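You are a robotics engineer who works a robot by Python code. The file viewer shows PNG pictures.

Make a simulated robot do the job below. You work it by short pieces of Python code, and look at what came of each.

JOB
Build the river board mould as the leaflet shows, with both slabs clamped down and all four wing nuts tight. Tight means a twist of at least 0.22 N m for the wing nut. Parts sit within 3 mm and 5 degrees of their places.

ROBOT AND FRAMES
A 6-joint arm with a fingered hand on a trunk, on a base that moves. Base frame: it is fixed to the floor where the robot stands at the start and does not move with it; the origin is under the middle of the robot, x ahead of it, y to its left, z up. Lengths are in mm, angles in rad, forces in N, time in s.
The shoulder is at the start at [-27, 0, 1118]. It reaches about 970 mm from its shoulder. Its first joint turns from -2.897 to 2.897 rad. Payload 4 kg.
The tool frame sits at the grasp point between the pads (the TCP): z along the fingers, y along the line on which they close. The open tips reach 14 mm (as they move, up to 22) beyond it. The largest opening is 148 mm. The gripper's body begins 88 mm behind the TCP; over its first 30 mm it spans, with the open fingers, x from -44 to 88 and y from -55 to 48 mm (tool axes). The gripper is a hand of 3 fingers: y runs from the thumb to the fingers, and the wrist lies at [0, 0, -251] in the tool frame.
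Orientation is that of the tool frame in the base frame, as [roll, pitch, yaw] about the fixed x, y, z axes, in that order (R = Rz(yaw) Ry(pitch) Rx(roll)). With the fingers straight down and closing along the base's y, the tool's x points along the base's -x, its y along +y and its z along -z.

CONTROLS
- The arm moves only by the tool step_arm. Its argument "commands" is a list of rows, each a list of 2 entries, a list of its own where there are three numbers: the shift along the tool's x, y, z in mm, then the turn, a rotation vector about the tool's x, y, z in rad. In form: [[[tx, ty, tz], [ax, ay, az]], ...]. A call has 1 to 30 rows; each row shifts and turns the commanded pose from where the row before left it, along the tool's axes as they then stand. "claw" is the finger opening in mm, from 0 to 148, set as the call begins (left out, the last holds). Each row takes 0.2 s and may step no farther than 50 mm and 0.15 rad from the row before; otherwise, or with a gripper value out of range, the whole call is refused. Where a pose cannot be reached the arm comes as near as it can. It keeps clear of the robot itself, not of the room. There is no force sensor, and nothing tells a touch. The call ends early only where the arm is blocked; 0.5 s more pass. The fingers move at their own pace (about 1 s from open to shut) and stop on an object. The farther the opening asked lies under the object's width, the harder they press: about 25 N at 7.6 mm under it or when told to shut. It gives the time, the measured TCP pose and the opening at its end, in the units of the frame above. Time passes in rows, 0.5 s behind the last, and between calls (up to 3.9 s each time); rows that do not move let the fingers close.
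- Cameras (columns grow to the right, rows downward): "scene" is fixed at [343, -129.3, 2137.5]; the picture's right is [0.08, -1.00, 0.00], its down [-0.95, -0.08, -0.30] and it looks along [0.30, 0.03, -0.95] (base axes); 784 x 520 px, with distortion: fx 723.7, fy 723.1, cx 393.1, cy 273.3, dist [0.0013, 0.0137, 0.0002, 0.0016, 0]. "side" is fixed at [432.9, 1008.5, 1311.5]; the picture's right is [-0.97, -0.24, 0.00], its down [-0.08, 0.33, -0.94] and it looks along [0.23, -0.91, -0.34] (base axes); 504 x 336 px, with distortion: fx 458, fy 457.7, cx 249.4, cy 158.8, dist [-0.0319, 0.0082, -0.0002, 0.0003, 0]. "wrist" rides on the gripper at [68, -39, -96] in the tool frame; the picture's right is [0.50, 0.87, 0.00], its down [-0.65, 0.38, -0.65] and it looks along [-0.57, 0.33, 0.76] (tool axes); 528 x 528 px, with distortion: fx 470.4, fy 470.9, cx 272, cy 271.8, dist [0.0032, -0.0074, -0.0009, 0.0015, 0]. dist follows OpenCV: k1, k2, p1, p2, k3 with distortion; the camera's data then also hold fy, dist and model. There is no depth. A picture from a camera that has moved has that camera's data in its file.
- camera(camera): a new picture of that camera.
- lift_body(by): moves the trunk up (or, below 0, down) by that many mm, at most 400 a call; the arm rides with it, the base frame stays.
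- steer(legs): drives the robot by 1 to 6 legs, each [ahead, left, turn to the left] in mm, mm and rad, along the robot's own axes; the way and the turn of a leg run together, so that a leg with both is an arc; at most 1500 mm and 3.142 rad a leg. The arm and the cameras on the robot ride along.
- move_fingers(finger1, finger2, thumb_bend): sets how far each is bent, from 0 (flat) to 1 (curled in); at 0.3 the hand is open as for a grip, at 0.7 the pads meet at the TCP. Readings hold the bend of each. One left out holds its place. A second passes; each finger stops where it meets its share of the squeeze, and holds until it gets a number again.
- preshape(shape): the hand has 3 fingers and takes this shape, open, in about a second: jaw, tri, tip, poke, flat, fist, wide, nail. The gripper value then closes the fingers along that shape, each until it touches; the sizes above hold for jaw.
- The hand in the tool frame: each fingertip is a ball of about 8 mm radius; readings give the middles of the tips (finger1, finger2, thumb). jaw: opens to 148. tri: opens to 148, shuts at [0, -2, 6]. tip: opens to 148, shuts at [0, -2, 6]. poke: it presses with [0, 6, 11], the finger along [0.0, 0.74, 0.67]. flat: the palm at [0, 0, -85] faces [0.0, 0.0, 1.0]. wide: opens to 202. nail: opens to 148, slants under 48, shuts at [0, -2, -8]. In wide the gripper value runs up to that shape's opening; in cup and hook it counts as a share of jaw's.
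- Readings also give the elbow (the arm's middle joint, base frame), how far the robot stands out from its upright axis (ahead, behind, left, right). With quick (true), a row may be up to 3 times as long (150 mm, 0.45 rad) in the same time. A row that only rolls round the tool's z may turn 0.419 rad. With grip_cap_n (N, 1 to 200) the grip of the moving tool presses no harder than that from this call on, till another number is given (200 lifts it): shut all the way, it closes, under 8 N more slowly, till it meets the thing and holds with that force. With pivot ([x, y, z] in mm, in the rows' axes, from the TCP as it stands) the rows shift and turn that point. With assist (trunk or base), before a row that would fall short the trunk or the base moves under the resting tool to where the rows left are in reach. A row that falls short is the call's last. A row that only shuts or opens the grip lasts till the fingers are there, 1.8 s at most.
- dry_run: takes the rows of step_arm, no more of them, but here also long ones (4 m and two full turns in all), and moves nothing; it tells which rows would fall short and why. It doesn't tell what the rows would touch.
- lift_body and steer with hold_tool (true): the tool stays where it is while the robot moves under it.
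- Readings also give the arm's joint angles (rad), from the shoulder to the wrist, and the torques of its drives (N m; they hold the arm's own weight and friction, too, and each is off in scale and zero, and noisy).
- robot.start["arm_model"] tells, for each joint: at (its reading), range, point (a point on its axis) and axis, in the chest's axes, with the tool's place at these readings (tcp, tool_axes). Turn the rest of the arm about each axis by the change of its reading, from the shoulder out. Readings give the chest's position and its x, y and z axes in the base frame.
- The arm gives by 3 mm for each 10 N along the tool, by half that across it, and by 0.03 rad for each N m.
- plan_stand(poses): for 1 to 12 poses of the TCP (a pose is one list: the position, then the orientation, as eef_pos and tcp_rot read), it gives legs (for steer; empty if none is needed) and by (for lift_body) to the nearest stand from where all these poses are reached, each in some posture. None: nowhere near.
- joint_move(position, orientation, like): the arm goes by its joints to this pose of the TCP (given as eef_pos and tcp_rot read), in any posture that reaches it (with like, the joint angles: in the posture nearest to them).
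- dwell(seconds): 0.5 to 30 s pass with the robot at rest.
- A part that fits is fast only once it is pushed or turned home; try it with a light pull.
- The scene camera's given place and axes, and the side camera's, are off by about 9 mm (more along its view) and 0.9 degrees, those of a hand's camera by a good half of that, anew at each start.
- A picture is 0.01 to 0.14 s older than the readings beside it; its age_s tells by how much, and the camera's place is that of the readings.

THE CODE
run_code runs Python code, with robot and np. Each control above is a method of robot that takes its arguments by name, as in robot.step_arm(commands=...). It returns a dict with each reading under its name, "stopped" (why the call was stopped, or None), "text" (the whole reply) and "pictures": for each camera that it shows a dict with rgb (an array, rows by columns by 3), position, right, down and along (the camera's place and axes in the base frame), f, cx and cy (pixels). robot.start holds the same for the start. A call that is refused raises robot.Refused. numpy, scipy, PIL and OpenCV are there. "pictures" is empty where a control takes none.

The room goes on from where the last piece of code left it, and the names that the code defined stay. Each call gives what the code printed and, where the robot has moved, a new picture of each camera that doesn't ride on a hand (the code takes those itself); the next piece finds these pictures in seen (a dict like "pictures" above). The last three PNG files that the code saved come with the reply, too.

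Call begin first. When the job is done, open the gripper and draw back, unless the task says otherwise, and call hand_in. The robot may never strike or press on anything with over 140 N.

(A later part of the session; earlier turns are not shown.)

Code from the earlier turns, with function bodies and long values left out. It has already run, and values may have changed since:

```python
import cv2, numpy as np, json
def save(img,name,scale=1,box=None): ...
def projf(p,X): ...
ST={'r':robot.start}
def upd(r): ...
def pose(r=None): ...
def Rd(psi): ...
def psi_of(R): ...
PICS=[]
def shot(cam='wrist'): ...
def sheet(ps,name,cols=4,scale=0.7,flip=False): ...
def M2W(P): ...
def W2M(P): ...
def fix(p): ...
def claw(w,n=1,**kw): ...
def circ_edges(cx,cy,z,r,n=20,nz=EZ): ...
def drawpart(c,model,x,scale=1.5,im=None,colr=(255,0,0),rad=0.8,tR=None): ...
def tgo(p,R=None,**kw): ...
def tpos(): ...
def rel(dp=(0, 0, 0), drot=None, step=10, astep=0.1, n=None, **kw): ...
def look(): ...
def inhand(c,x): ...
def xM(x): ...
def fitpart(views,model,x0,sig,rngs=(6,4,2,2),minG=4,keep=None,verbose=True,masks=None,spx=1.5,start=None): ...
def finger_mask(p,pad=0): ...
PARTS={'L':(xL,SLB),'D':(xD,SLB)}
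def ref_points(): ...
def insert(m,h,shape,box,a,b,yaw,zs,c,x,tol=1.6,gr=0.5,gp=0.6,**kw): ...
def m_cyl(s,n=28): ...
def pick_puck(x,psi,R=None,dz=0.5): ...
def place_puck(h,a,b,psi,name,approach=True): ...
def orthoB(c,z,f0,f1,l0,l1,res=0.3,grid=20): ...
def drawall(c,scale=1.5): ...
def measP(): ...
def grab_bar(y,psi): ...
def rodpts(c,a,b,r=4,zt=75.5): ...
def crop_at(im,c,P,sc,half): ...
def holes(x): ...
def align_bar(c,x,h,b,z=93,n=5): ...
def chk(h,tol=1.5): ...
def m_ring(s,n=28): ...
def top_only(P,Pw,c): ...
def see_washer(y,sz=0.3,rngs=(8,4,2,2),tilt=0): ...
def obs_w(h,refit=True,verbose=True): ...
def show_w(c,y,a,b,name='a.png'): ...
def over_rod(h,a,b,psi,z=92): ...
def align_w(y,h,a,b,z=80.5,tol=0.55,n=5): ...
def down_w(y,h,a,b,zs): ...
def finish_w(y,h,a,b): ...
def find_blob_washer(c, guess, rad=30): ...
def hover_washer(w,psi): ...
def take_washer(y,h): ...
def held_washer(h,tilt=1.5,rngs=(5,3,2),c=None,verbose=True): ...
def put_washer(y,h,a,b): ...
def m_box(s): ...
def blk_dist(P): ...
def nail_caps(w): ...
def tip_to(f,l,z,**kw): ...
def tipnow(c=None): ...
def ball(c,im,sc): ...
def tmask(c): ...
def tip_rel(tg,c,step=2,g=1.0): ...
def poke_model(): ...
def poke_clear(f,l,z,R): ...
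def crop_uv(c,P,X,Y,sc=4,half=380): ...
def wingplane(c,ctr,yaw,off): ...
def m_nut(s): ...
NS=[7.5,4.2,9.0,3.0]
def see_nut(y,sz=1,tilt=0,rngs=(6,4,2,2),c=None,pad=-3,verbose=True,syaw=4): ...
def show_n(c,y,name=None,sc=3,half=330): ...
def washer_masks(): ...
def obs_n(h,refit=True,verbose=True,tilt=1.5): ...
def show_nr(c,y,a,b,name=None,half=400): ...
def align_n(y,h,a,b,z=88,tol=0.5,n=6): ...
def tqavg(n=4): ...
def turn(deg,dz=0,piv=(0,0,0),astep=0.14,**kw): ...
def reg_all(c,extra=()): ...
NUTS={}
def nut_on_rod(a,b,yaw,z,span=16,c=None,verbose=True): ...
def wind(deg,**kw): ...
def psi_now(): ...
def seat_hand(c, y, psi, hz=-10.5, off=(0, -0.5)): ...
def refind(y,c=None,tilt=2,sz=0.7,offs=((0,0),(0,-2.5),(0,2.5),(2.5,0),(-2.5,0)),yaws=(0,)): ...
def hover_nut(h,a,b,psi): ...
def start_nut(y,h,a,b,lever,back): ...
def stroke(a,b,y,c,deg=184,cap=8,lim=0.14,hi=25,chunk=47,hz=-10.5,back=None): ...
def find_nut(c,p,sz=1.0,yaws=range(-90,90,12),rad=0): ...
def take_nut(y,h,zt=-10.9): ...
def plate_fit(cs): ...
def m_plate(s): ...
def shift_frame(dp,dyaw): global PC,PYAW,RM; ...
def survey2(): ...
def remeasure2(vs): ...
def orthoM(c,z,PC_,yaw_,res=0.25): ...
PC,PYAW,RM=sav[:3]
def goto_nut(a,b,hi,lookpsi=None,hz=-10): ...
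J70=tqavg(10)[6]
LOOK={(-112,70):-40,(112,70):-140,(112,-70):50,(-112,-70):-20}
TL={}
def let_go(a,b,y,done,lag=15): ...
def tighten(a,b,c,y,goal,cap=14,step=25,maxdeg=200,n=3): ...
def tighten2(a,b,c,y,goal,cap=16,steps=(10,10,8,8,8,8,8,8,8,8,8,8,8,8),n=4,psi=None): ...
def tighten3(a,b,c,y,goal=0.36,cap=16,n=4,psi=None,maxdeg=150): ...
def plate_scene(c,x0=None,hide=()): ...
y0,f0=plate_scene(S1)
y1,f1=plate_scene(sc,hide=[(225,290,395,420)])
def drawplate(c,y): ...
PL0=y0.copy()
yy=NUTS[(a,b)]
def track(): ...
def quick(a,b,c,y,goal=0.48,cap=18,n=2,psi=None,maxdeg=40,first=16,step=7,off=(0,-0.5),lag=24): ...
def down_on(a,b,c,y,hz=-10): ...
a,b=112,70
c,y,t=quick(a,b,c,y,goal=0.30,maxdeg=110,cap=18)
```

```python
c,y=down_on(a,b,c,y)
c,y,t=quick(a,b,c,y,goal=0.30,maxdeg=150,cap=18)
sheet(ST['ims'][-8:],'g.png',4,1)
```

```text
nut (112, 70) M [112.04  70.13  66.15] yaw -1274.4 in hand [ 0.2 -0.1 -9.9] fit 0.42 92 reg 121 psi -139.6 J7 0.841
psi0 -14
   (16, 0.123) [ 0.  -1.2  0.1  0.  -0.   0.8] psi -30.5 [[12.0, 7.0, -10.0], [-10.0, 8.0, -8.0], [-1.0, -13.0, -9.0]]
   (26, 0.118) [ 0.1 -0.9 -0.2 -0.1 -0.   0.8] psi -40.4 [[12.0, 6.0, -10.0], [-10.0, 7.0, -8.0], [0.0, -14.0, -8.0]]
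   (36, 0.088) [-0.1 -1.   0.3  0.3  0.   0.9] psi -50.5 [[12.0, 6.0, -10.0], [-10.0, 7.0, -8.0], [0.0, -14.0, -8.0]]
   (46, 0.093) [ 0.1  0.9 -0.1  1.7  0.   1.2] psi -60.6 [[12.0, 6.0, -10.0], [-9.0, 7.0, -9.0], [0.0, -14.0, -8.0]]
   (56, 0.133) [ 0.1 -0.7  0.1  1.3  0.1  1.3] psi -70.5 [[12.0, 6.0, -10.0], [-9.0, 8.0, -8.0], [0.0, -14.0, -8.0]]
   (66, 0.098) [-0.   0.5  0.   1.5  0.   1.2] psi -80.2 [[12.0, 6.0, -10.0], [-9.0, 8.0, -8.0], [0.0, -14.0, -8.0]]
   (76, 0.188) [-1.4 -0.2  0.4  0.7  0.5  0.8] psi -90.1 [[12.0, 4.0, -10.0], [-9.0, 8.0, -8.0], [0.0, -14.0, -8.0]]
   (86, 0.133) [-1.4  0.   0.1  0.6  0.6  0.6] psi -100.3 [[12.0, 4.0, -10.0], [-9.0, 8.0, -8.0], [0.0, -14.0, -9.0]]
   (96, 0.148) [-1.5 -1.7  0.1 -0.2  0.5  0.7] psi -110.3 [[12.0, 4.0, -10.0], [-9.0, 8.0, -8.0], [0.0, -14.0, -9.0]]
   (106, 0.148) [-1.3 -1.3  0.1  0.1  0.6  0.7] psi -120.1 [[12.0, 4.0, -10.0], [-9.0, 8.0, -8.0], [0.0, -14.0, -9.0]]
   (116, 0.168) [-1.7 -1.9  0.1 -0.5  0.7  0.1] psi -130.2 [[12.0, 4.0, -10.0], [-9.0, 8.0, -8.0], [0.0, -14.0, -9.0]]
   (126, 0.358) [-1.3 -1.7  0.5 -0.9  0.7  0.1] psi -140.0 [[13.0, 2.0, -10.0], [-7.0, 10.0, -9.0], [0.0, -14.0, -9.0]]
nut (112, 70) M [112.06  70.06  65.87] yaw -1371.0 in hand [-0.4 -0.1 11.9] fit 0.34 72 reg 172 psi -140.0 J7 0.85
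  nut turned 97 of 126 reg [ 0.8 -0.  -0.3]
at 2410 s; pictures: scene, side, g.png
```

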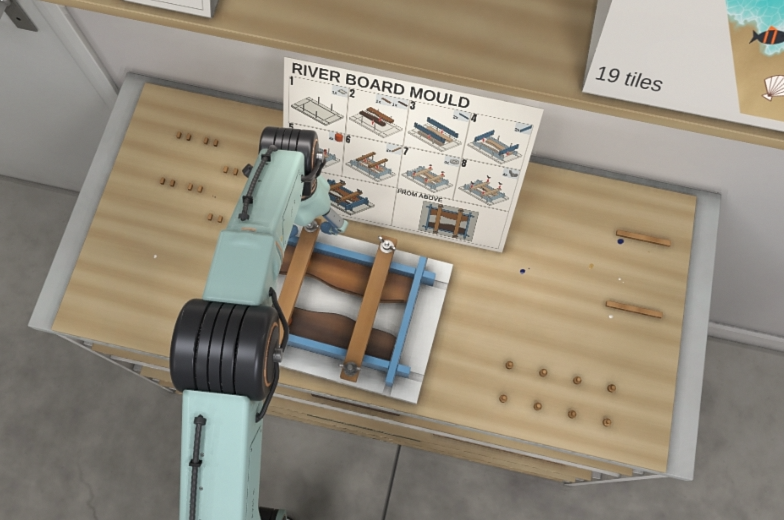

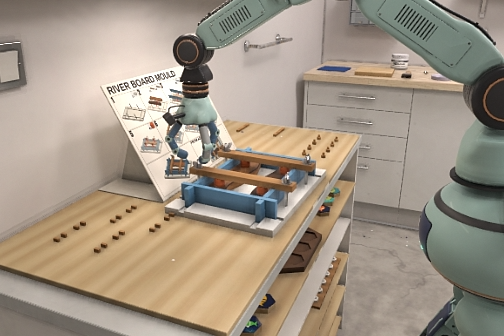

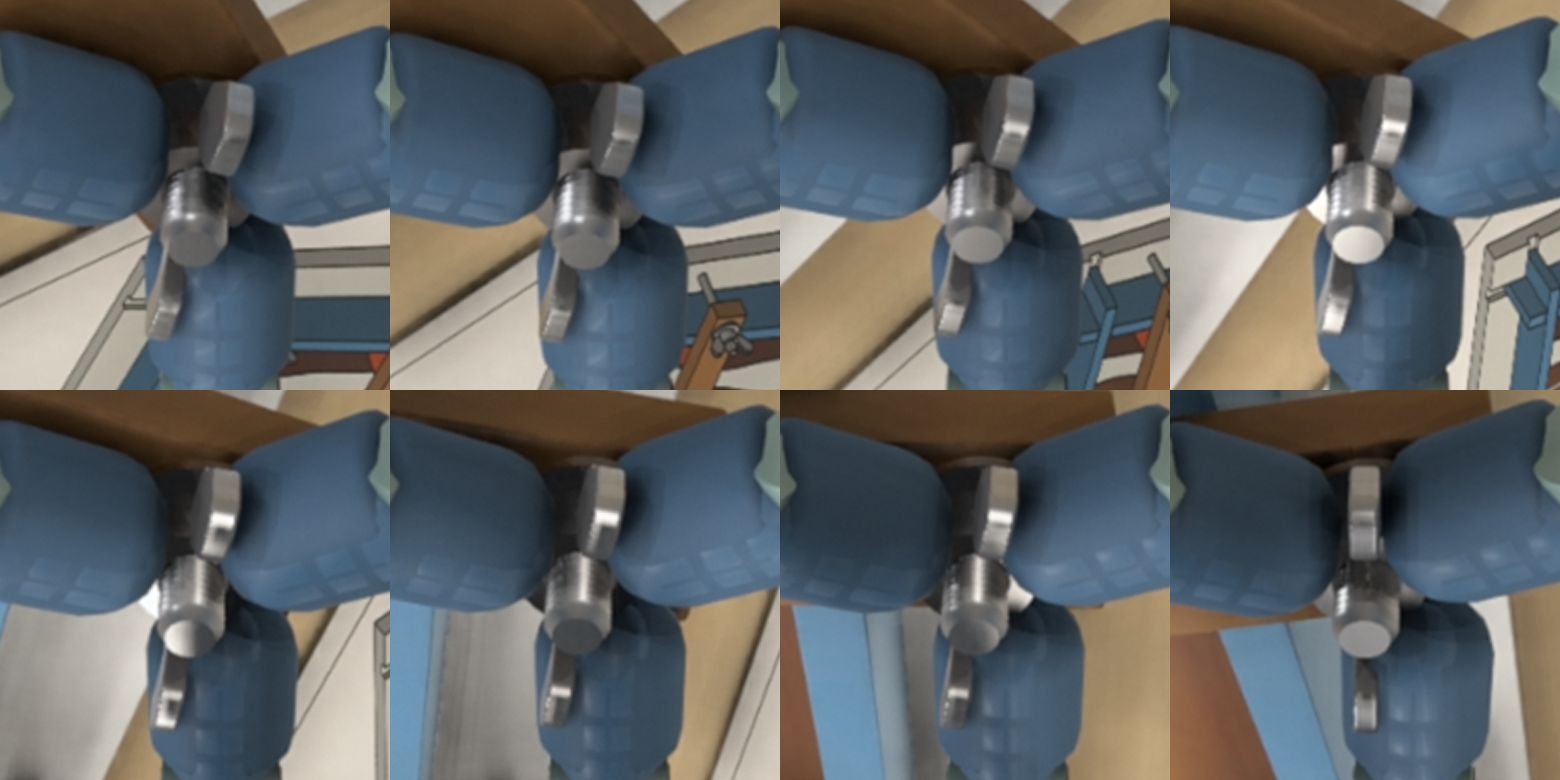

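```python
a,b=-112,70
c,y=goto_nut(a,b,60,LOOK[(a,b)])
c,y,t=quick(a,b,c,y,goal=0.48,maxdeg=130,cap=18)
sheet(ST['ims'][-8:],'g.png',4,1)
```

```text
nut (-112, 70) M [-112.11   70.48   66.2 ] yaw -1530.2 in hand [ 0.4 -1.1 14.4] fit 0.37 86 reg 279 psi -40.0 J7 -0.784
nut (-112, 70) M [-112.11   70.4    66.17] yaw -1529.9 in hand [ 1.  -1.  -9.6] fit 0.41 90 reg 309 psi -40.0 J7 -0.782
psi0 -90
   (16, 0.173) [ 0.5 -0.8  0.1  0.9  0.1  0.6] psi -105.6 [[13.0, 5.0, -8.0], [-10.0, 8.0, -9.0], [0.0, -13.0, -8.0]]
   (26, 0.233) [ 0.4 -0.3  0.1  1.2  0.2  0.9] psi -115.3 [[10.0, 5.0, -8.0], [-9.0, 9.0, -8.0], [0.0, -13.0, -8.0]]
   (36, 0.348) [ 0.3 -0.3 -0.1  1.5  0.4  1.1] psi -125.5 [[8.0, 6.0, -9.0], [-9.0, 9.0, -8.0], [0.0, -13.0, -8.0]]
   (43, 0.378) [ 0.7 -0.7  0.1  1.5  0.5  1.2] psi -132.1 [[8.0, 6.0, -9.0], [-10.0, 9.0, -8.0], [0.0, -13.0, -8.0]]
   (50, 0.338) [-0.2 -0.4 -0.2  0.6  0.7  0.6] psi -139.4 [[8.0, 6.0, -9.0], [-8.0, 9.0, -8.0], [0.0, -13.0, -8.0]]
   (57, 0.408) [-0.7 -1.   0.3  0.2  0.8  0.5] psi -145.9 [[8.0, 6.0, -9.0], [-9.0, 9.0, -8.0], [0.0, -13.0, -8.0]]
   (64, 0.378) [-1.1 -0.3 -0.1  1.8  0.8  1. ] psi -153.0 [[9.0, 6.0, -9.0], [-8.0, 10.0, -9.0], [0.0, -13.0, -8.0]]
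   (71, 0.378) [-0.4 -0.6  0.1  0.8  1.   0.6] psi -160.1 [[9.0, 6.0, -9.0], [-7.0, 10.0, -8.0], [-0.0, -14.0, -8.0]]
   (78, 0.478) [-0.6 -0.8 -0.   0.5  0.8  0.6] psi -167.0 [[9.0, 6.0, -9.0], [-7.0, 11.0, -9.0], [-0.0, -14.0, -8.0]]
   (85, 0.423) [-0.7 -0.5  0.2  0.4  0.9  0.4] psi -174.0 [[9.0, 6.0, -9.0], [-7.0, 11.0, -9.0], [-0.0, -14.0, -8.0]]
   (92, 0.443) [-0.7 -0.3  0.2  0.7  0.8  0.7] psi 178.9 [[9.0, 5.0, -8.0], [-5.0, 11.0, -9.0], [-0.0, -14.0, -8.0]]
   (99, 0.403) [-1.1 -0.7 -0.2  1.7  0.8  0.9] psi 171.9 [[8.0, 6.0, -9.0], [-4.0, 12.0, -11.0], [-0.0, -14.0, -8.0]]
   (106, 0.548) [-1.2 -0.6  0.1  0.5  0.9  0.4] psi 165.2 [[8.0, 4.0, -9.0], [-3.0, 12.0, -10.0], [-0.0, -14.0, -8.0]]
reg [ 2.45 -1.82 -0.49] med 0.56 285
nut (-112, 70) M [-112.03   71.33   65.94] yaw -1585.3 in hand [ 2.8  0.5 11.8] fit 0.47 83 reg 285 psi -40.0 J7 -0.789
  nut turned 55 of 106 reg [ 2.4 -1.8 -0.5]
at 2445 s; pictures: scene, side, g.png
```

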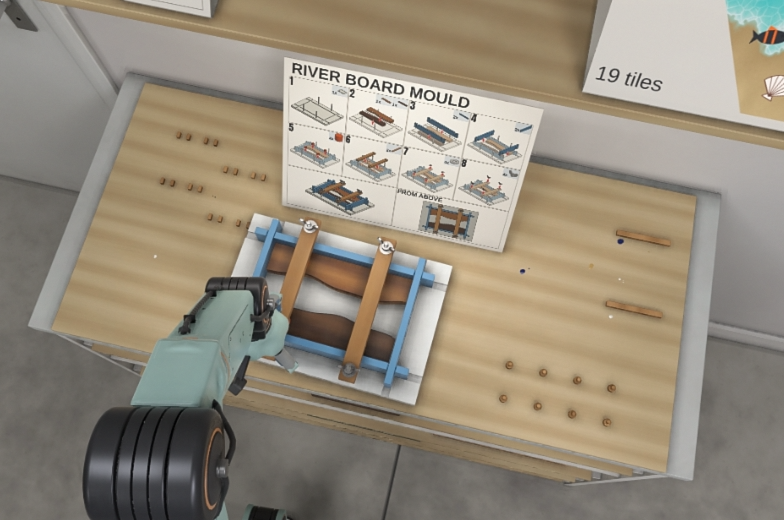

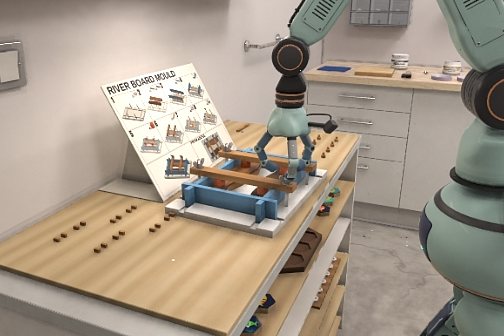

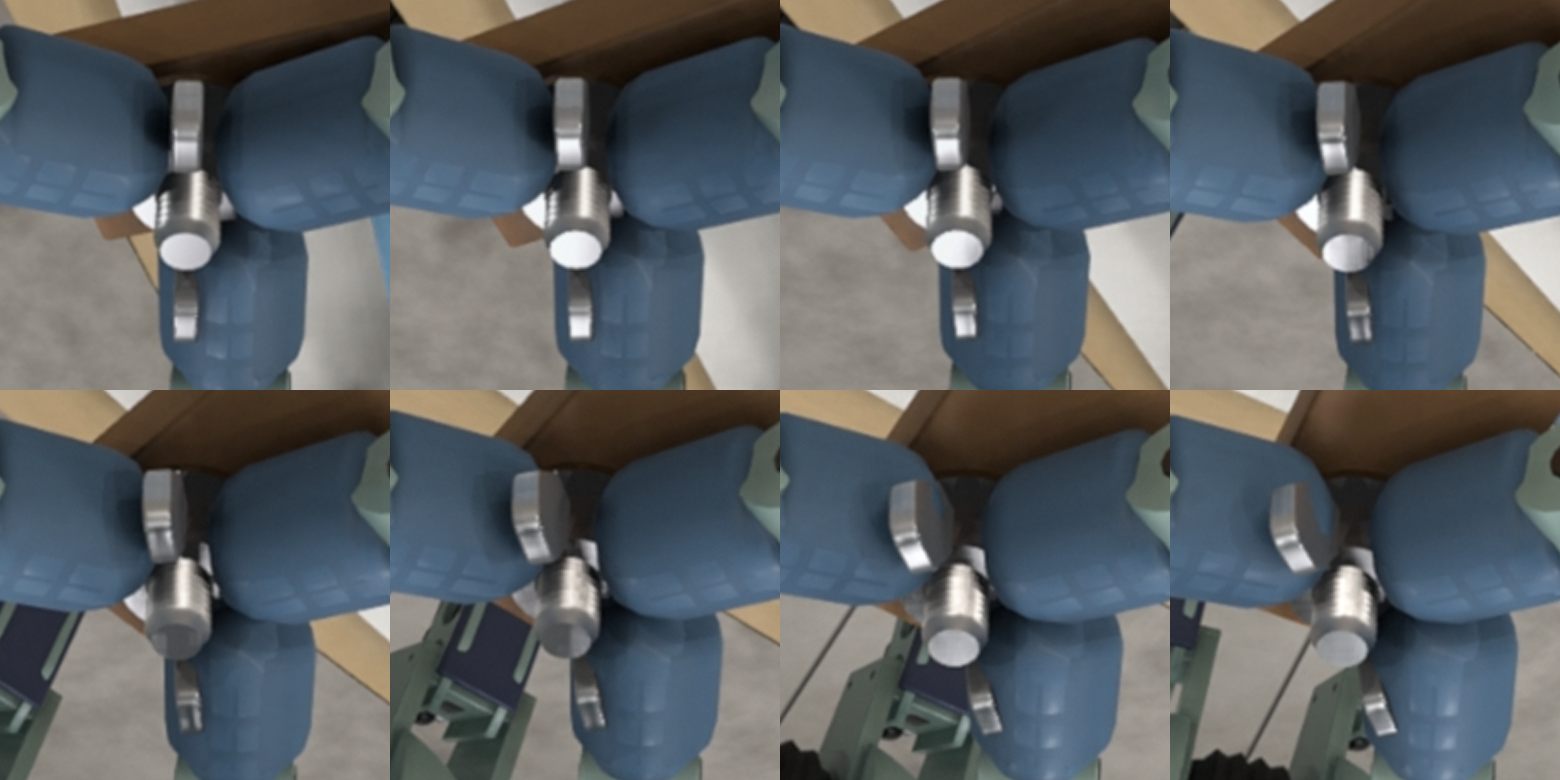

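```python
def retrack(hide=()):
    sc=fix(shot('scene')); y1,f1=plate_scene(sc,hide=hide); print('plate',(y1-PL0)[[0,1,3]].round(2),'step',(y1[:2]-PC[:2]).round(2),round(y1[3]-PYAW,2),f1)
    shift_frame(y1[:3]-PC,y1[3]-PYAW)
retrack([(150,270,305,420)])
y=NUTS[(a,b)]; c,y,h=nut_on_rod(a,b,y[3],66,span=8)
c,y=down_on(a,b,c,y)
c,y,t=quick(a,b,c,y,goal=0.62,maxdeg=44,cap=25,first=18,step=7)
sheet(ST['ims'][-8:],'g.png',4,1)
```

```text
plate [-8.44  3.18 -1.49] step [-2.51  2.1 ] -0.56 (np.float64(0.09734154918241818), 309)
nut (-112, 70) M [-112.05   70.2    66.27] yaw -1585.6 in hand [ 2.9  0.5 11.5] fit 0.39 88 reg 279 psi -40.0 J7 -0.789
nut (-112, 70) M [-112.12   70.13   66.32] yaw -1585.7 in hand [ -0.3   0.5 -10.2] fit 0.51 85 reg 303 psi -40.0 J7 -0.78
psi0 34
   (18, 0.108) [0.6 0.6 0.1 1.6 0.1 0.6] psi 16.6 [[12.0, 5.0, -8.0], [-8.0, 8.0, -8.0], [-0.0, -14.0, -9.0]]
   (28, 0.273) [ 1.4  0.6 -0.1  1.1 -0.1  0.5] psi 7.3 [[12.0, 5.0, -10.0], [-7.0, 9.0, -8.0], [-0.0, -14.0, -9.0]]
   (35, 0.358) [ 1.5  1.3 -0.1  1.5  0.2  0.7] psi 0.0 [[10.0, 7.0, -9.0], [-5.0, 9.0, -8.0], [-0.0, -14.0, -9.0]]
   (42, 0.498) [2.2 1.1 0.3 1.5 0.1 0.7] psi -6.6 [[9.0, 7.0, -11.0], [-6.0, 10.0, -8.0], [-0.0, -15.0, -9.0]]
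   (49, 0.573) [ 2.5  1.1 -0.   1.6  0.   0.7] psi -13.3 [[7.0, 8.0, -9.0], [-5.0, 9.0, -9.0], [-0.0, -15.0, -9.0]]
nut (-112, 70) M [-112.08   70.16   66.08] yaw -1595.2 in hand [-0.6 -0.4 12.3] fit 0.47 83 reg 274 psi -40.0 J7 -0.777
  nut turned 9 of 49 reg [ 0.2  0.4 -0.1]
at 2464 s; pictures: scene, side, g.png
```

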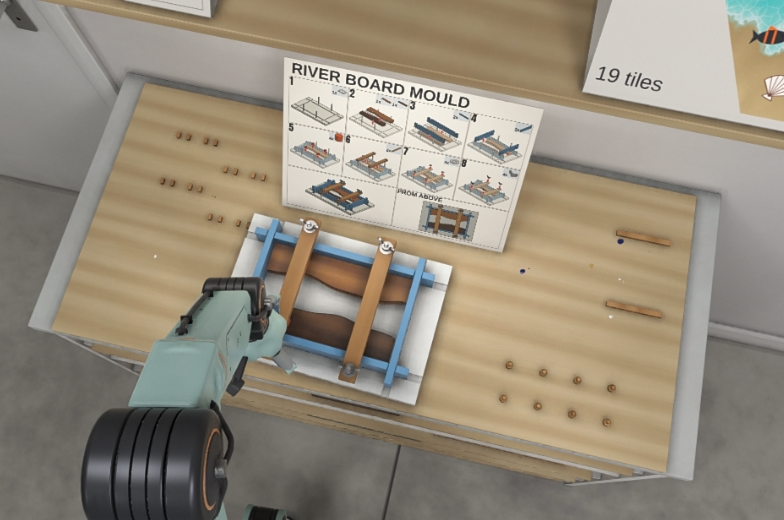

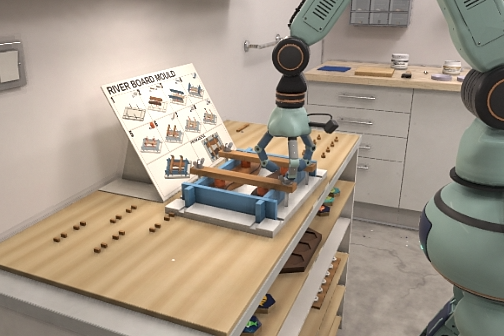

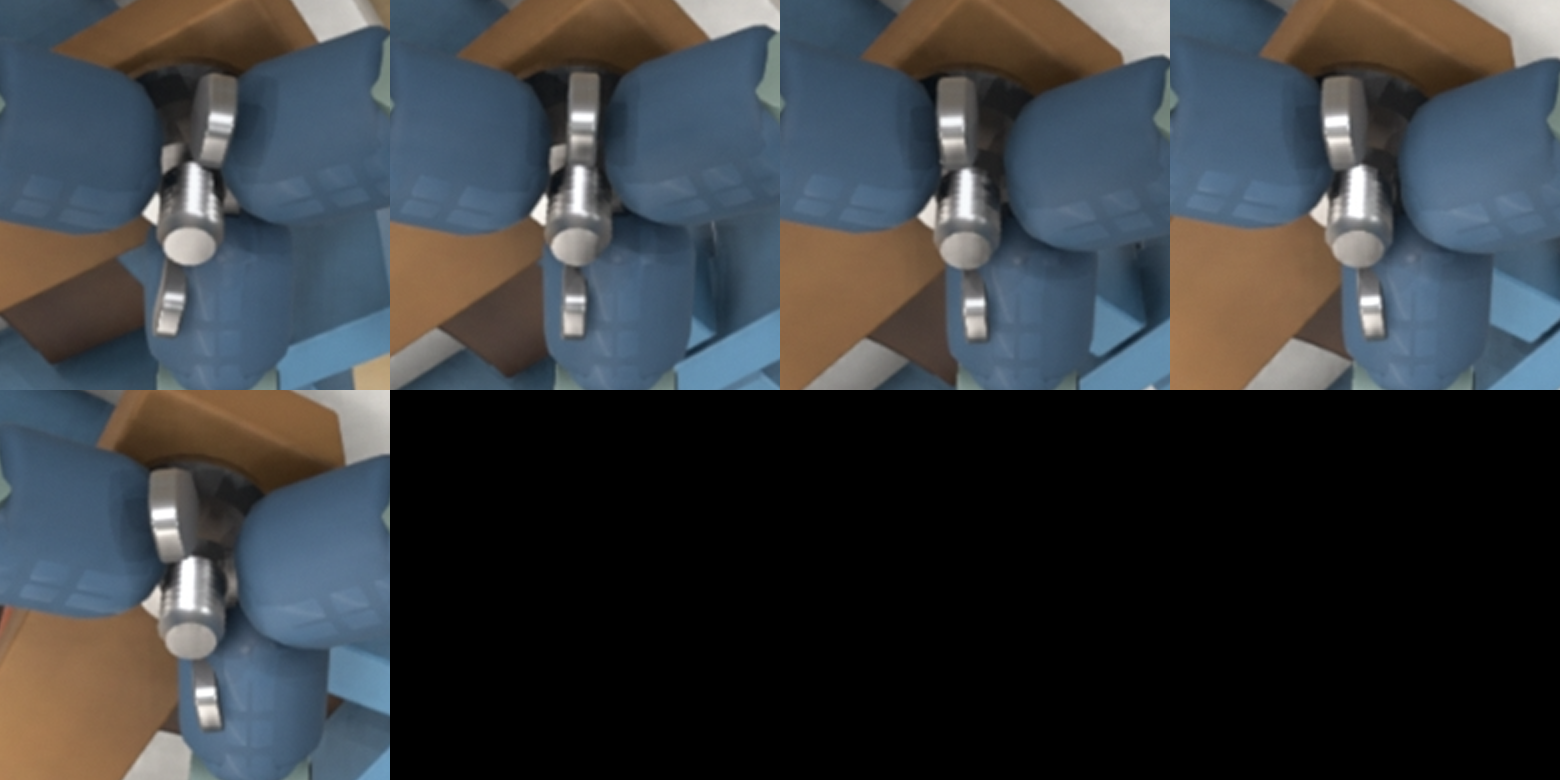

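```python
rel((0,0,20),step=8); tgo(np.r_[tpos()[:2],1005],step=20)
retrack([(120,270,305,420)])
upd(robot.preshape(shape='jaw')); claw(148)
vs=survey2(); remeasure2(vs)
for k,(x,b_) in PARTS.items(): print(k,xM(x)[:6].round(2),x[6:].round(1),b_)
sheet([v['rgb'] for v in vs],'sv.png',3,1)
```

```text
plate [-8.47  3.08 -1.48] step [-0.04 -0.11] 0.01 (np.float64(0.1001021679770977), 308)
BL [ 0.11 69.51 54.83  0.02 -0.09  0.73] 0.21 1119
BR [  0.27 -69.75  54.89   0.06  -0.1   -0.47] 0.12 1091
W1 [86.59  1.23 39.97 89.94  0.15 -0.31] 0.15 859
W2 [-85.59   0.27  40.37  89.97  -0.07  -0.14] 0.19 801
S1 [   1.02 -135.93   40.02    0.09   -0.02   -0.32] 0.12 568
S2 [  0.21 136.37  40.17   0.05  -0.02   0.1 ] 0.13 460
PBL [55.92 70.56 40.11] 0.81 31
PBR [ 56.14 -70.65  40.03] 0.46 33
PFL [-55.64  69.91  40.51] 0.32 34
PFR [-56.11 -69.62  40.2 ] 0.38 32
L [78.92 -0.45 19.8  89.85  0.    0.  ] [257.   17.6] (-129, 129, 0, 57, -20, 0)
D [-78.47   0.93  19.8  -90.37   0.     0.  ] [257.   18.1] (-129, 129, 0, 57, -20, 0)
W1 [86.59  1.23 39.97 89.94  0.15 -0.31] [330.   11.7  44.  129.  142.3] (-165, 165, -6, 6, -45, 0)
W2 [-85.59   0.27  40.37  89.97  -0.07  -0.14] [330.   11.7  44.  128.9 142.2] (-165, 165, -6, 6, -45, 0)
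S1 [   1.02 -135.93   40.02    0.09   -0.02   -0.32] [229.6  11.5  44.   79.2  92.8] (-115, 115, -6, 6, -45, 0)
S2 [  0.21 136.37  40.17   0.05  -0.02   0.1 ] [229.6  11.5  44.   79.2  92.8] (-115, 115, -6, 6, -45, 0)
PBL [55.42 69.79 40.11 10.12  0.    0.  ] [12.8 20.3] (-13, 13, -13, 13, -21, 0)
PBR [ 55.89 -70.29  40.03  10.12   0.     0.  ] [12.8 20.3] (-13, 13, -13, 13, -21, 0)
PFR [-56.04 -69.07  40.2   10.12   0.     0.  ] [12.9 20.3] (-13, 13, -13, 13, -21, 0)
PFL [-56.09  69.88  40.51  10.12   0.     0.  ] [12.7 20.3] (-13, 13, -13, 13, -21, 0)
BR [  0.27 -69.75  54.89   0.06  -0.1   -0.47] [259.6  27.6  14.1 112.    4.8] (-130, 130, -14, 14, -14, 0)
BL [ 0.11 69.51 54.83  0.02 -0.09  0.73] [259.6  27.6  14.1 112.    4.8] (-130, 130, -14, 14, -14, 0)
at 2481 s; pictures: scene, side, sv.png
```

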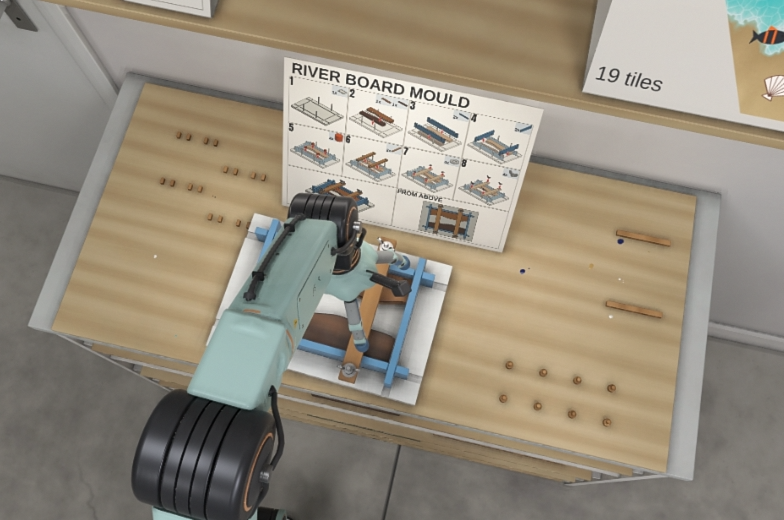

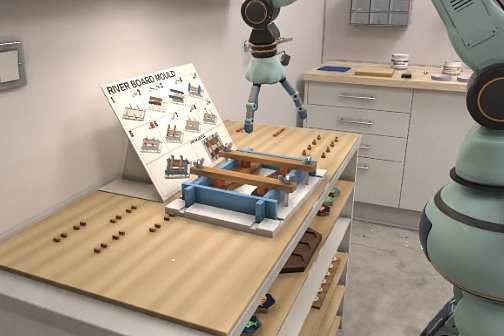

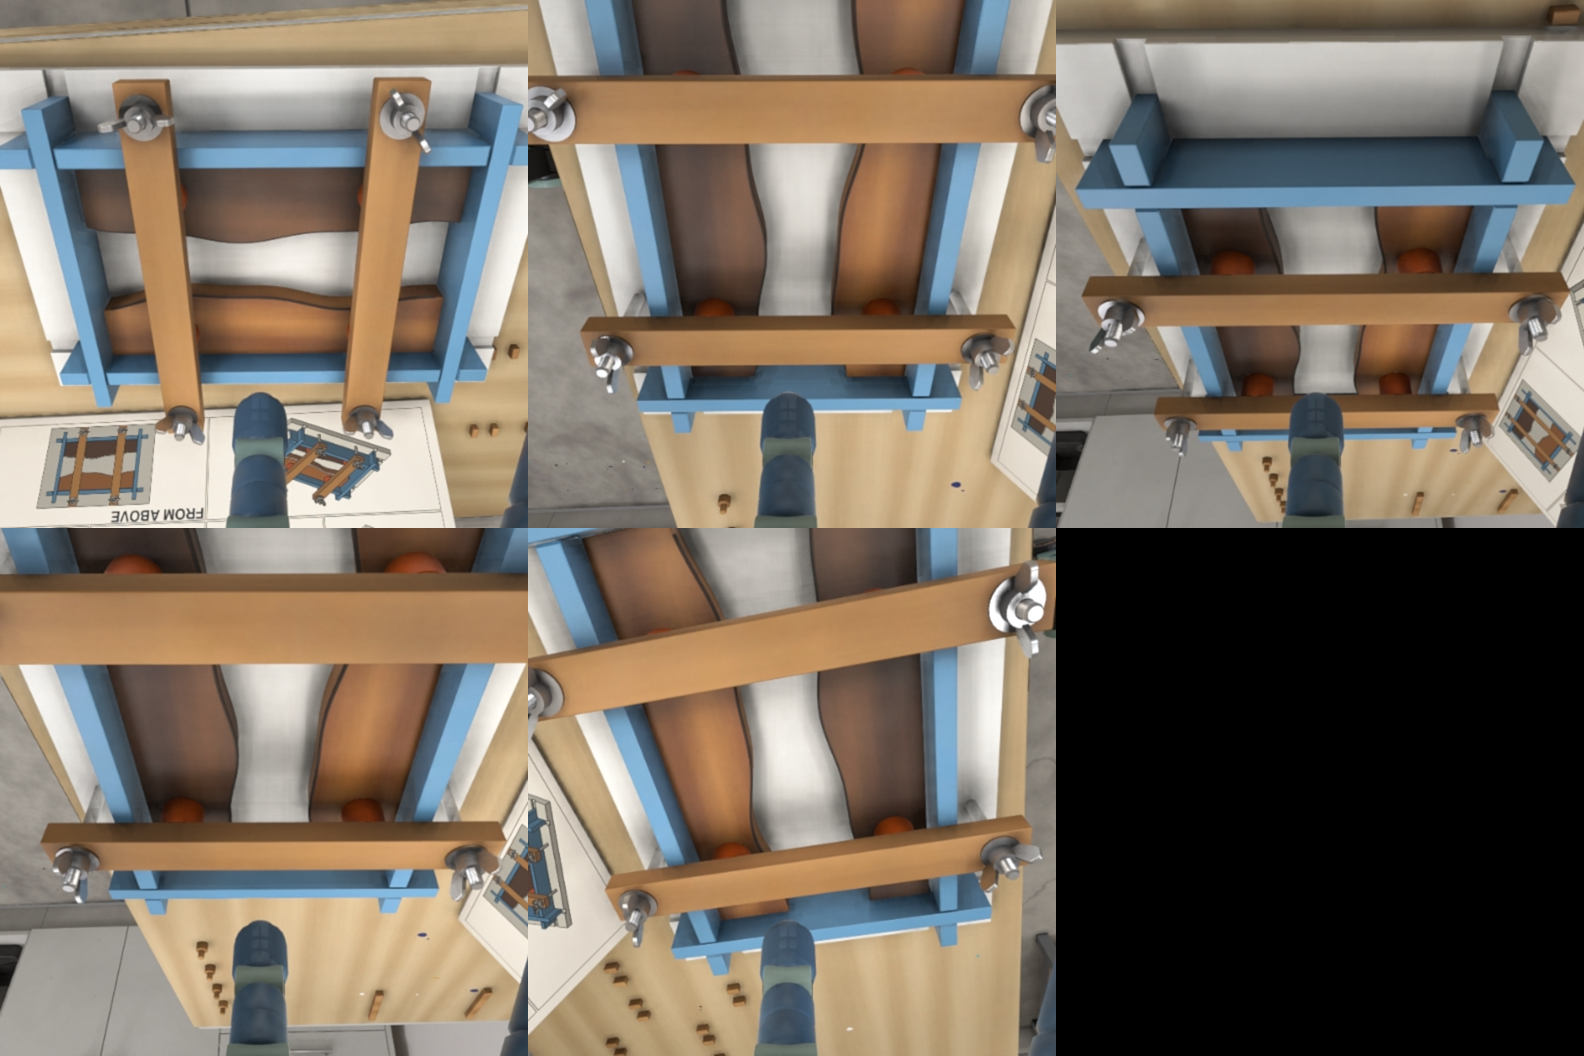

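```python
print({k:round(v[3],1) for k,v in NUTS.items()}, tpos(), psi_now())
```

```text
{(-112, 70): np.float64(-1595.2), (112, 70): np.float64(-1371.5), (112, -70): np.float64(-1399.1), (-112, -70): np.float64(-1536.4)} [ 658.216  -62.152 1046.042] 38.72952693579929
at 2481 s; pictures: none, as the robot has not moved
```

```python
CU={}
def closeups(a,b):
    c,y=goto_nut(a,b,60,LOOK[(a,b)],hz=2); out=[]
    hi=np.degrees(ST['r']['robot x, y, heading'][2]-ST['r']['joint angles'][0])-90+np.degrees(2.85)
    p0=y[3]+90+180*np.floor((hi-y[3]-90)/180)
    for psi in (p0,p0-180):
        if psi<hi-320: continue
        seat_hand(c,y,psi,2); c=reg_all(look()); out.append(c)
    wind(psi_now()-LOOK[(a,b)]); CU[(a,b)]=(out,y.copy()); return out
for k in [(112,-70),(112,70),(-112,70),(-112,-70)]: closeups(*k)
ims=[]
for k,(out,y) in CU.items():
    for c in out: ims.append(crop_at(cv2.resize(c['rgb'],None,fx=2.4,fy=2.4,interpolation=cv2.INTER_CUBIC),c,y[:3],2.4,195))
print([(k,len(v[0])) for k,v in CU.items()])
sheet(ims,'cu.png',4,1)
```

```text
nut (112, -70) M [112.21 -69.91  66.61] yaw -1385.0 in hand [ 1.2 -0.9 12.9] fit 0.43 84 reg 142 psi 49.8 J7 -2.714
nut (112, -70) M [112.15 -70.02  66.19] yaw -1385.1 in hand [-0.8 -0.6  3.5] fit 0.46 85 reg 138 psi 49.8 J7 -2.716
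nut (112, 70) M [112.2   70.    65.65] yaw -1371.4 in hand [-0.3 -0.  15. ] fit 0.36 73 reg 168 psi -140.0 J7 0.846
nut (112, 70) M [112.12  70.04  65.4 ] yaw -1371.2 in hand [-0.3 -0.5  2.8] fit 0.34 64 reg 149 psi -140.0 J7 0.846
nut (-112, 70) M [-112.07   70.37   66.07] yaw -1595.1 in hand [ 1.7  0.4 14.1] fit 0.40 91 reg 273 psi -40.0 J7 -0.785
nut (-112, 70) M [-112.04   70.35   66.1 ] yaw -1595.2 in hand [ 0.1 -1.5  2.2] fit 0.44 82 reg 284 psi -40.0 J7 -0.777
nut (-112, -70) M [-112.05  -69.82   66.33] yaw -1536.5 in hand [-1.1 -0.1 15. ] fit 0.39 86 reg 347 psi -20.0 J7 -1.566
nut (-112, -70) M [-112.09  -69.86   66.24] yaw -1536.5 in hand [ 0.1 -0.1  2. ] fit 0.32 86 reg 241 psi -20.0 J7 -1.567
[((112, -70), 2), ((112, 70), 2), ((-112, 70), 1), ((-112, -70), 2)]
at 2538 s; pictures: scene, side, cu.png
```

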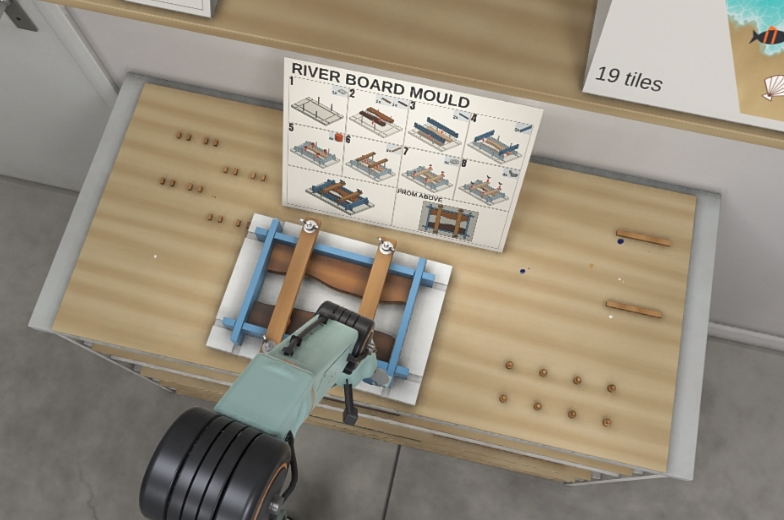

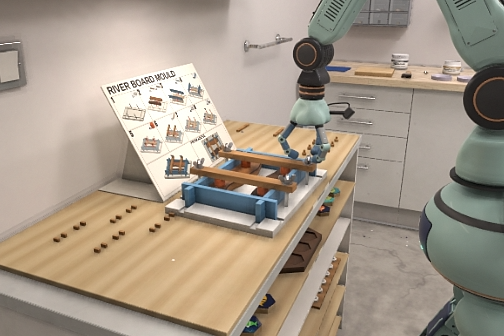

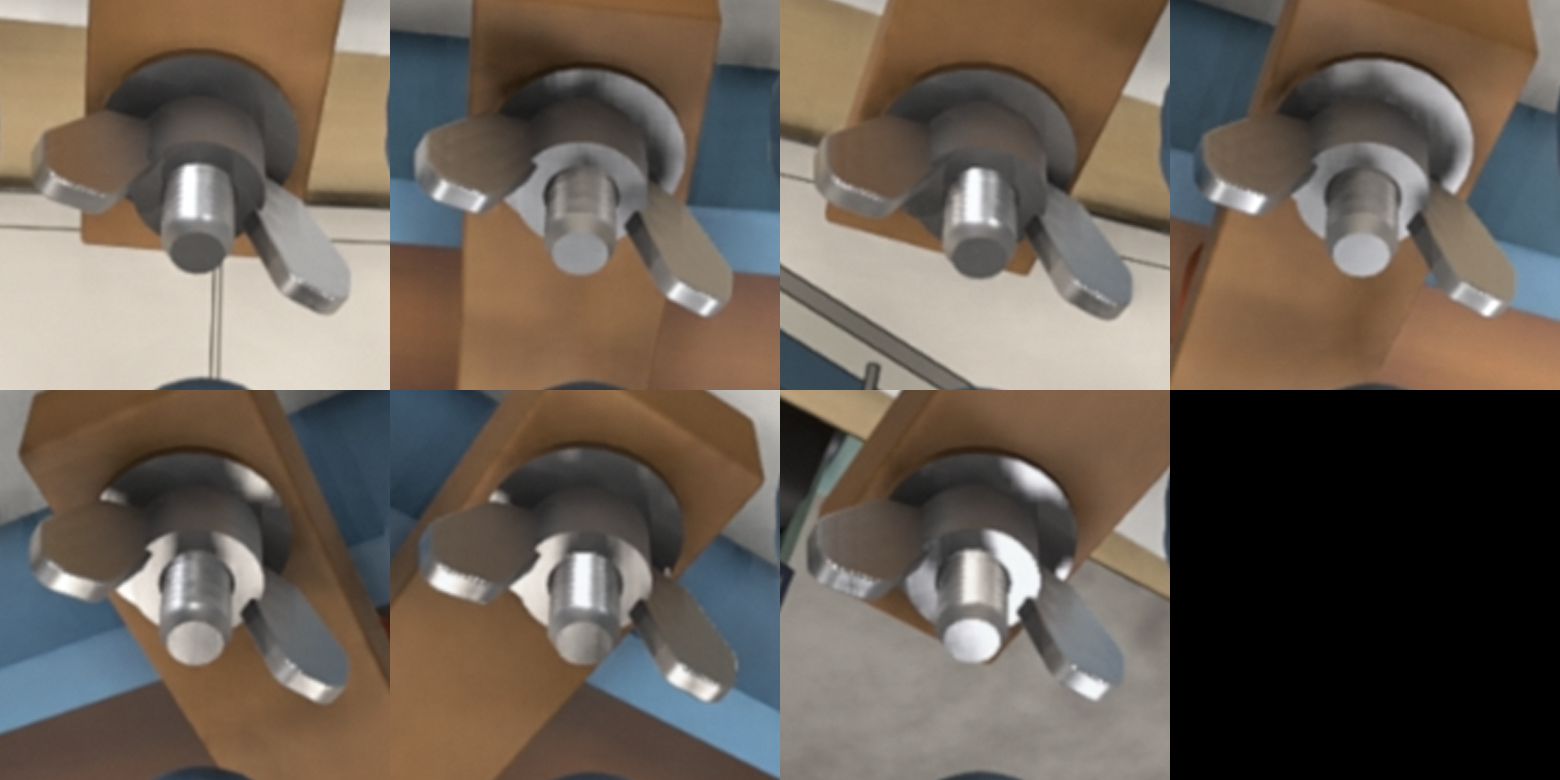

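```python
L=[]
for p in PICS[-260:]:
    if p['cam']=='wrist':
        m=W2M(p['tp'])
        if abs(m[0]-112)<12 and abs(m[1]+70)<12 and abs(psi_of(p['tR'])-50)<3: L.append(p); print(p['id'],m.round(1),round(psi_of(p['tR']),1),p['r'].get('time'))
ims=[]
for p in L[-8:]:
    im=cv2.resize(p['rgb'][150:380,150:380],None,fx=1.7,fy=1.7,interpolation=cv2.INTER_CUBIC).copy(); cv2.putText(im,str(p['id']),(5,20),0,0.7,(255,255,0),2); ims.append(im)
sheet(ims,'br.png',4,1)
```

```text
771 [119.6 -68.9  81.4] 49.9 None
772 [118.9 -67.6  58.5] 49.9 None
774 [119.6 -67.8  57.3] 50.2 None
776 [120.3 -67.9  57.9] 50.0 None
781 [121.4 -66.9  81.1] 50.0 None
782 [120.  -68.1  58.3] 50.0 None
784 [120.  -67.3  58.9] 50.0 None
788 [118.  -67.5  57. ] 50.2 None
888 [111.6 -67.9  79.9] 49.8 None
889 [110.4 -69.8  70.6] 49.8 None
at 2538 s; pictures: br.png
```

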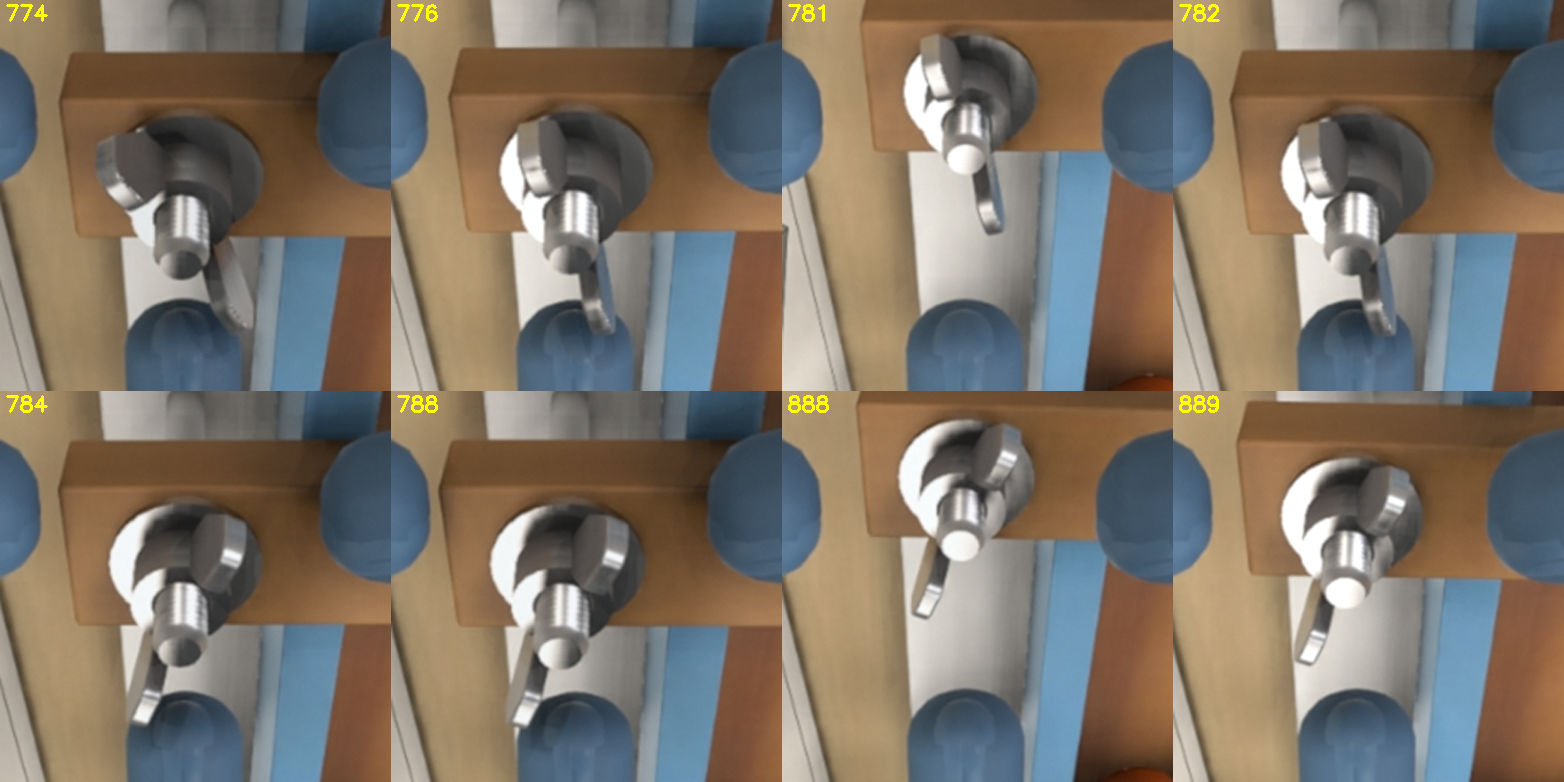

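```python
for pid in (784,788,889):
    c=fix(PICS[pid]); best=None
    for yaw in (-1400,-1392,-1384,-1376):
        x0=np.r_[c['tp']+[0,0,10 if pid<800 else -3],yaw,0,0,NS]
        y=fitpart([c],m_nut,x0,[2,2,1,8,0,0,0,0,0,0],rngs=(7,4,3,2),verbose=False,masks=[finger_mask(c,-2)],minG=3); print(pid,yaw,round(y[3],1),'%.2f %d'%ST['fit'])
def m_top(s):
    return circ_edges(0,0,0,s[0],28)
ims=[]
for (a,b),(out,y0_) in CU.items():
    for c in out:
        mk=[finger_mask(c,-2)]
        yn=fitpart([c],m_nut,np.r_[M2W([a,b,66]),y0_[3:]],[1.5,1.5,0,5,0,0,0,0,0,0],rngs=(5,3,2),verbose=False,masks=mk,minG=3); fn=ST['fit']
        yr=fitpart([c],m_top,np.r_[yn[:2],yn[2]+10,0,0,0,3.1],[0.15,0.15,1.5,0,0,0,0.3],rngs=(3,2,1.5),verbose=False,masks=mk,minG=3,spx=1.0); fr_=ST['fit']
        yr2=fitpart([c],m_top,np.r_[yn[:2],yr[2],0,0,0,yr[6]],[0,0,1.5,0,0,0,0.3],rngs=(2,1.5),verbose=False,masks=mk,minG=3)
        print((a,b),'psi %.0f'%psi_of(c['tR']),'yaw %.1f'%yn[3],'protrusion %.2f'%(yr2[2]-yn[2]),'r %.2f'%yr2[6],'nut fit %.2f %d'%fn,'rod fit %.2f %d'%ST['fit'])
        im=drawpart(c,m_nut,yn,3); 
        for u in projf(c,np.array([[yr2[0]+yr2[6]*np.cos(t),yr2[1]+yr2[6]*np.sin(t),yr2[2]] for t in np.linspace(0,6.28,24)])): cv2.circle(im,(int(round(u[0]*3+1)),int(round(u[1]*3+1))),1,(0,255,0),-1)
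        ims.append(crop_at(im,c,yn[:3]+[0,0,2],3,199))
sheet(ims,'cu.png',4,1)
```

```text
784 -1400 -1401.8 0.94 49
784 -1392 -1390.9 0.81 52
784 -1384 -1383.2 0.42 76
784 -1376 -1383.1 0.51 80
788 -1400 -1397.8 0.91 46
788 -1392 -1397.2 0.89 49
788 -1384 -1383.2 0.62 51
788 -1376 -1373.4 0.88 52
889 -1400 -1394.7 0.61 73
889 -1392 -1385.1 0.53 87
889 -1384 -1385.0 0.53 86
889 -1376 -1378.9 0.94 55
(112, -70) psi -35 yaw -1385.3 protrusion 9.84 r 2.92 nut fit 0.34 89 rod fit 0.07 28
(112, -70) psi 145 yaw -1385.0 protrusion 10.00 r 2.98 nut fit 0.33 88 rod fit 0.08 26
(112, 70) psi -21 yaw -1371.2 protrusion 9.77 r 2.93 nut fit 0.39 82 rod fit 0.07 28
(112, 70) psi 159 yaw -1371.2 protrusion 9.92 r 2.98 nut fit 0.47 89 rod fit 0.12 28
(-112, 70) psi -65 yaw -1595.2 protrusion 10.16 r 2.99 nut fit 0.42 80 rod fit 0.07 28
(-112, -70) psi -7 yaw -1536.6 protrusion 10.21 r 2.98 nut fit 0.48 87 rod fit 0.15 28
(-112, -70) psi 173 yaw -1536.9 protrusion 10.06 r 2.97 nut fit 0.43 84 rod fit 0.08 28
at 2538 s; pictures: cu.png
```

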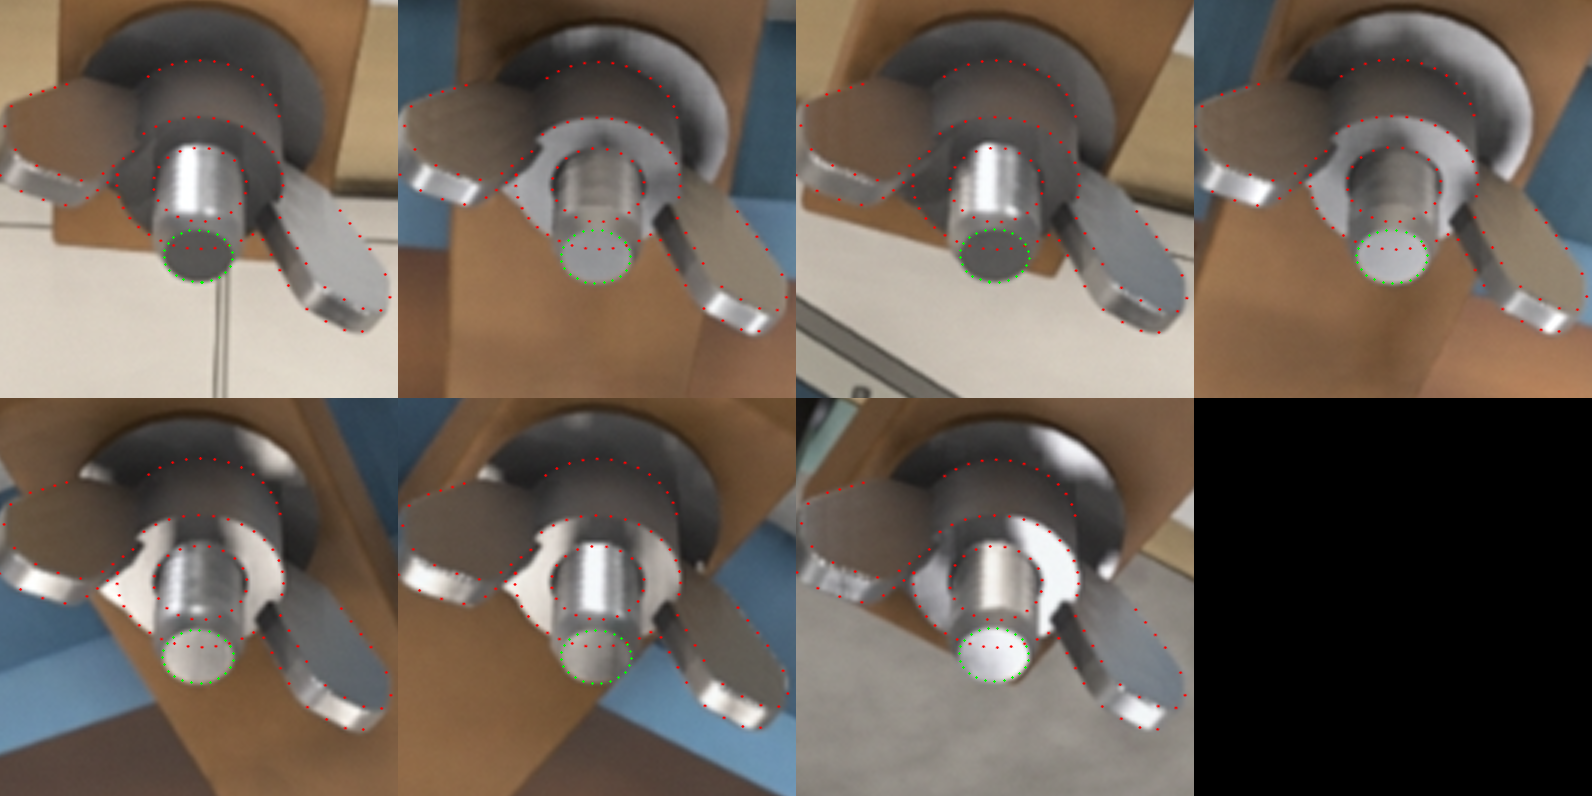

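```python
def probe(a,b,c,y,steps,cap=22,n=3,psi=None,stop=0.62,off=(0,-0.5),guess=None,relax=10):
    # steps in degrees, + tightens; stops when |torque| exceeds stop
    sg=np.sign(steps[0]); tot=sum(steps)
    hi=np.degrees(ST['r']['robot x, y, heading'][2]-ST['r']['joint angles'][0])-90+np.degrees(2.85)
    if psi is None:
        h_=hi if sg>0 else hi+tot
        psi=y[3]+180*np.floor((h_-y[3])/180)
    assert psi-tot>hi-328 and psi-tot<=hi+1,(psi,hi)
    seat_hand(c,y,psi,-10,off); T0=tqavg(2); claw(24,1,grip_cap_n=cap); claw(0,2); done=0; L=[]; ims=[]; print('psi0 %.0f'%psi)
    for d in steps:
        turn(d,1.25*d/360); done+=d; T=(np.array(ST['r']['joint torques'])+tqavg(n-1)*(n-1))/n; t=T[6]-J70
        L.append((int(done),round(float(t),3)))
        cg=fix(shot()); ims.append(crop_at(cv2.resize(cg['rgb'],None,fx=2,fy=2,interpolation=cv2.INTER_CUBIC),cg,y[:3],2,195))
        if abs(t)>=stop: break
    print(L); TL.setdefault((a,b),[]).append(L); ST['ims']=ims
    turn(-sg*min(relax+30*max(abs(t)-0.3,0),20)); claw(46,2); yaw0=y[3]
    est=yaw0-sg*max(abs(done)-8-55*abs(t),0)
    rel((0,0,12),step=6)
    p0=est+90+180*np.floor((hi-est-90)/180); wind(psi_now()-p0)
    c,y,h=nut_on_rod(a,b,est,66.0,span=24); print('  nut turned %.0f of %.0f'%(yaw0-y[3],done),'reg',ST['reg'][0].round(1)); return c,y,t
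a,b=112,70
c,y=goto_nut(a,b,60,LOOK[(a,b)])
print('J7 zero',tqavg(5)[6])
c,y,t=probe(a,b,c,y,[-10]*9)
sheet(ST['ims'][-8:],'g.png',4,1)
```

```text
nut (112, 70) M [112.24  70.    65.71] yaw -1371.3 in hand [-0.8  1.  12.9] fit 0.45 74 reg 168 psi -140.2 J7 0.846
nut (112, 70) M [112.07  70.05  65.5 ] yaw -1371.5 in hand [ -0.3   0.  -11. ] fit 0.37 62 reg 101 psi -140.3 J7 0.845
J7 zero 0.042
psi0 -112
[(-10, -0.042), (-20, -0.125), (-30, -0.072), (-40, -0.069), (-50, -0.115), (-60, -0.052), (-70, -0.049), (-80, -0.042), (-90, -0.059)]
nut (112, 70) M [112.21  70.08  66.9 ] yaw -1291.2 in hand [0.1 1.5 1.2] fit 0.43 88 reg 87 psi 57.2 J7 -2.595
  nut turned -80 of -90 reg [1.3 0.7 0.3]
at 2576 s; pictures: scene, side, g.png
```

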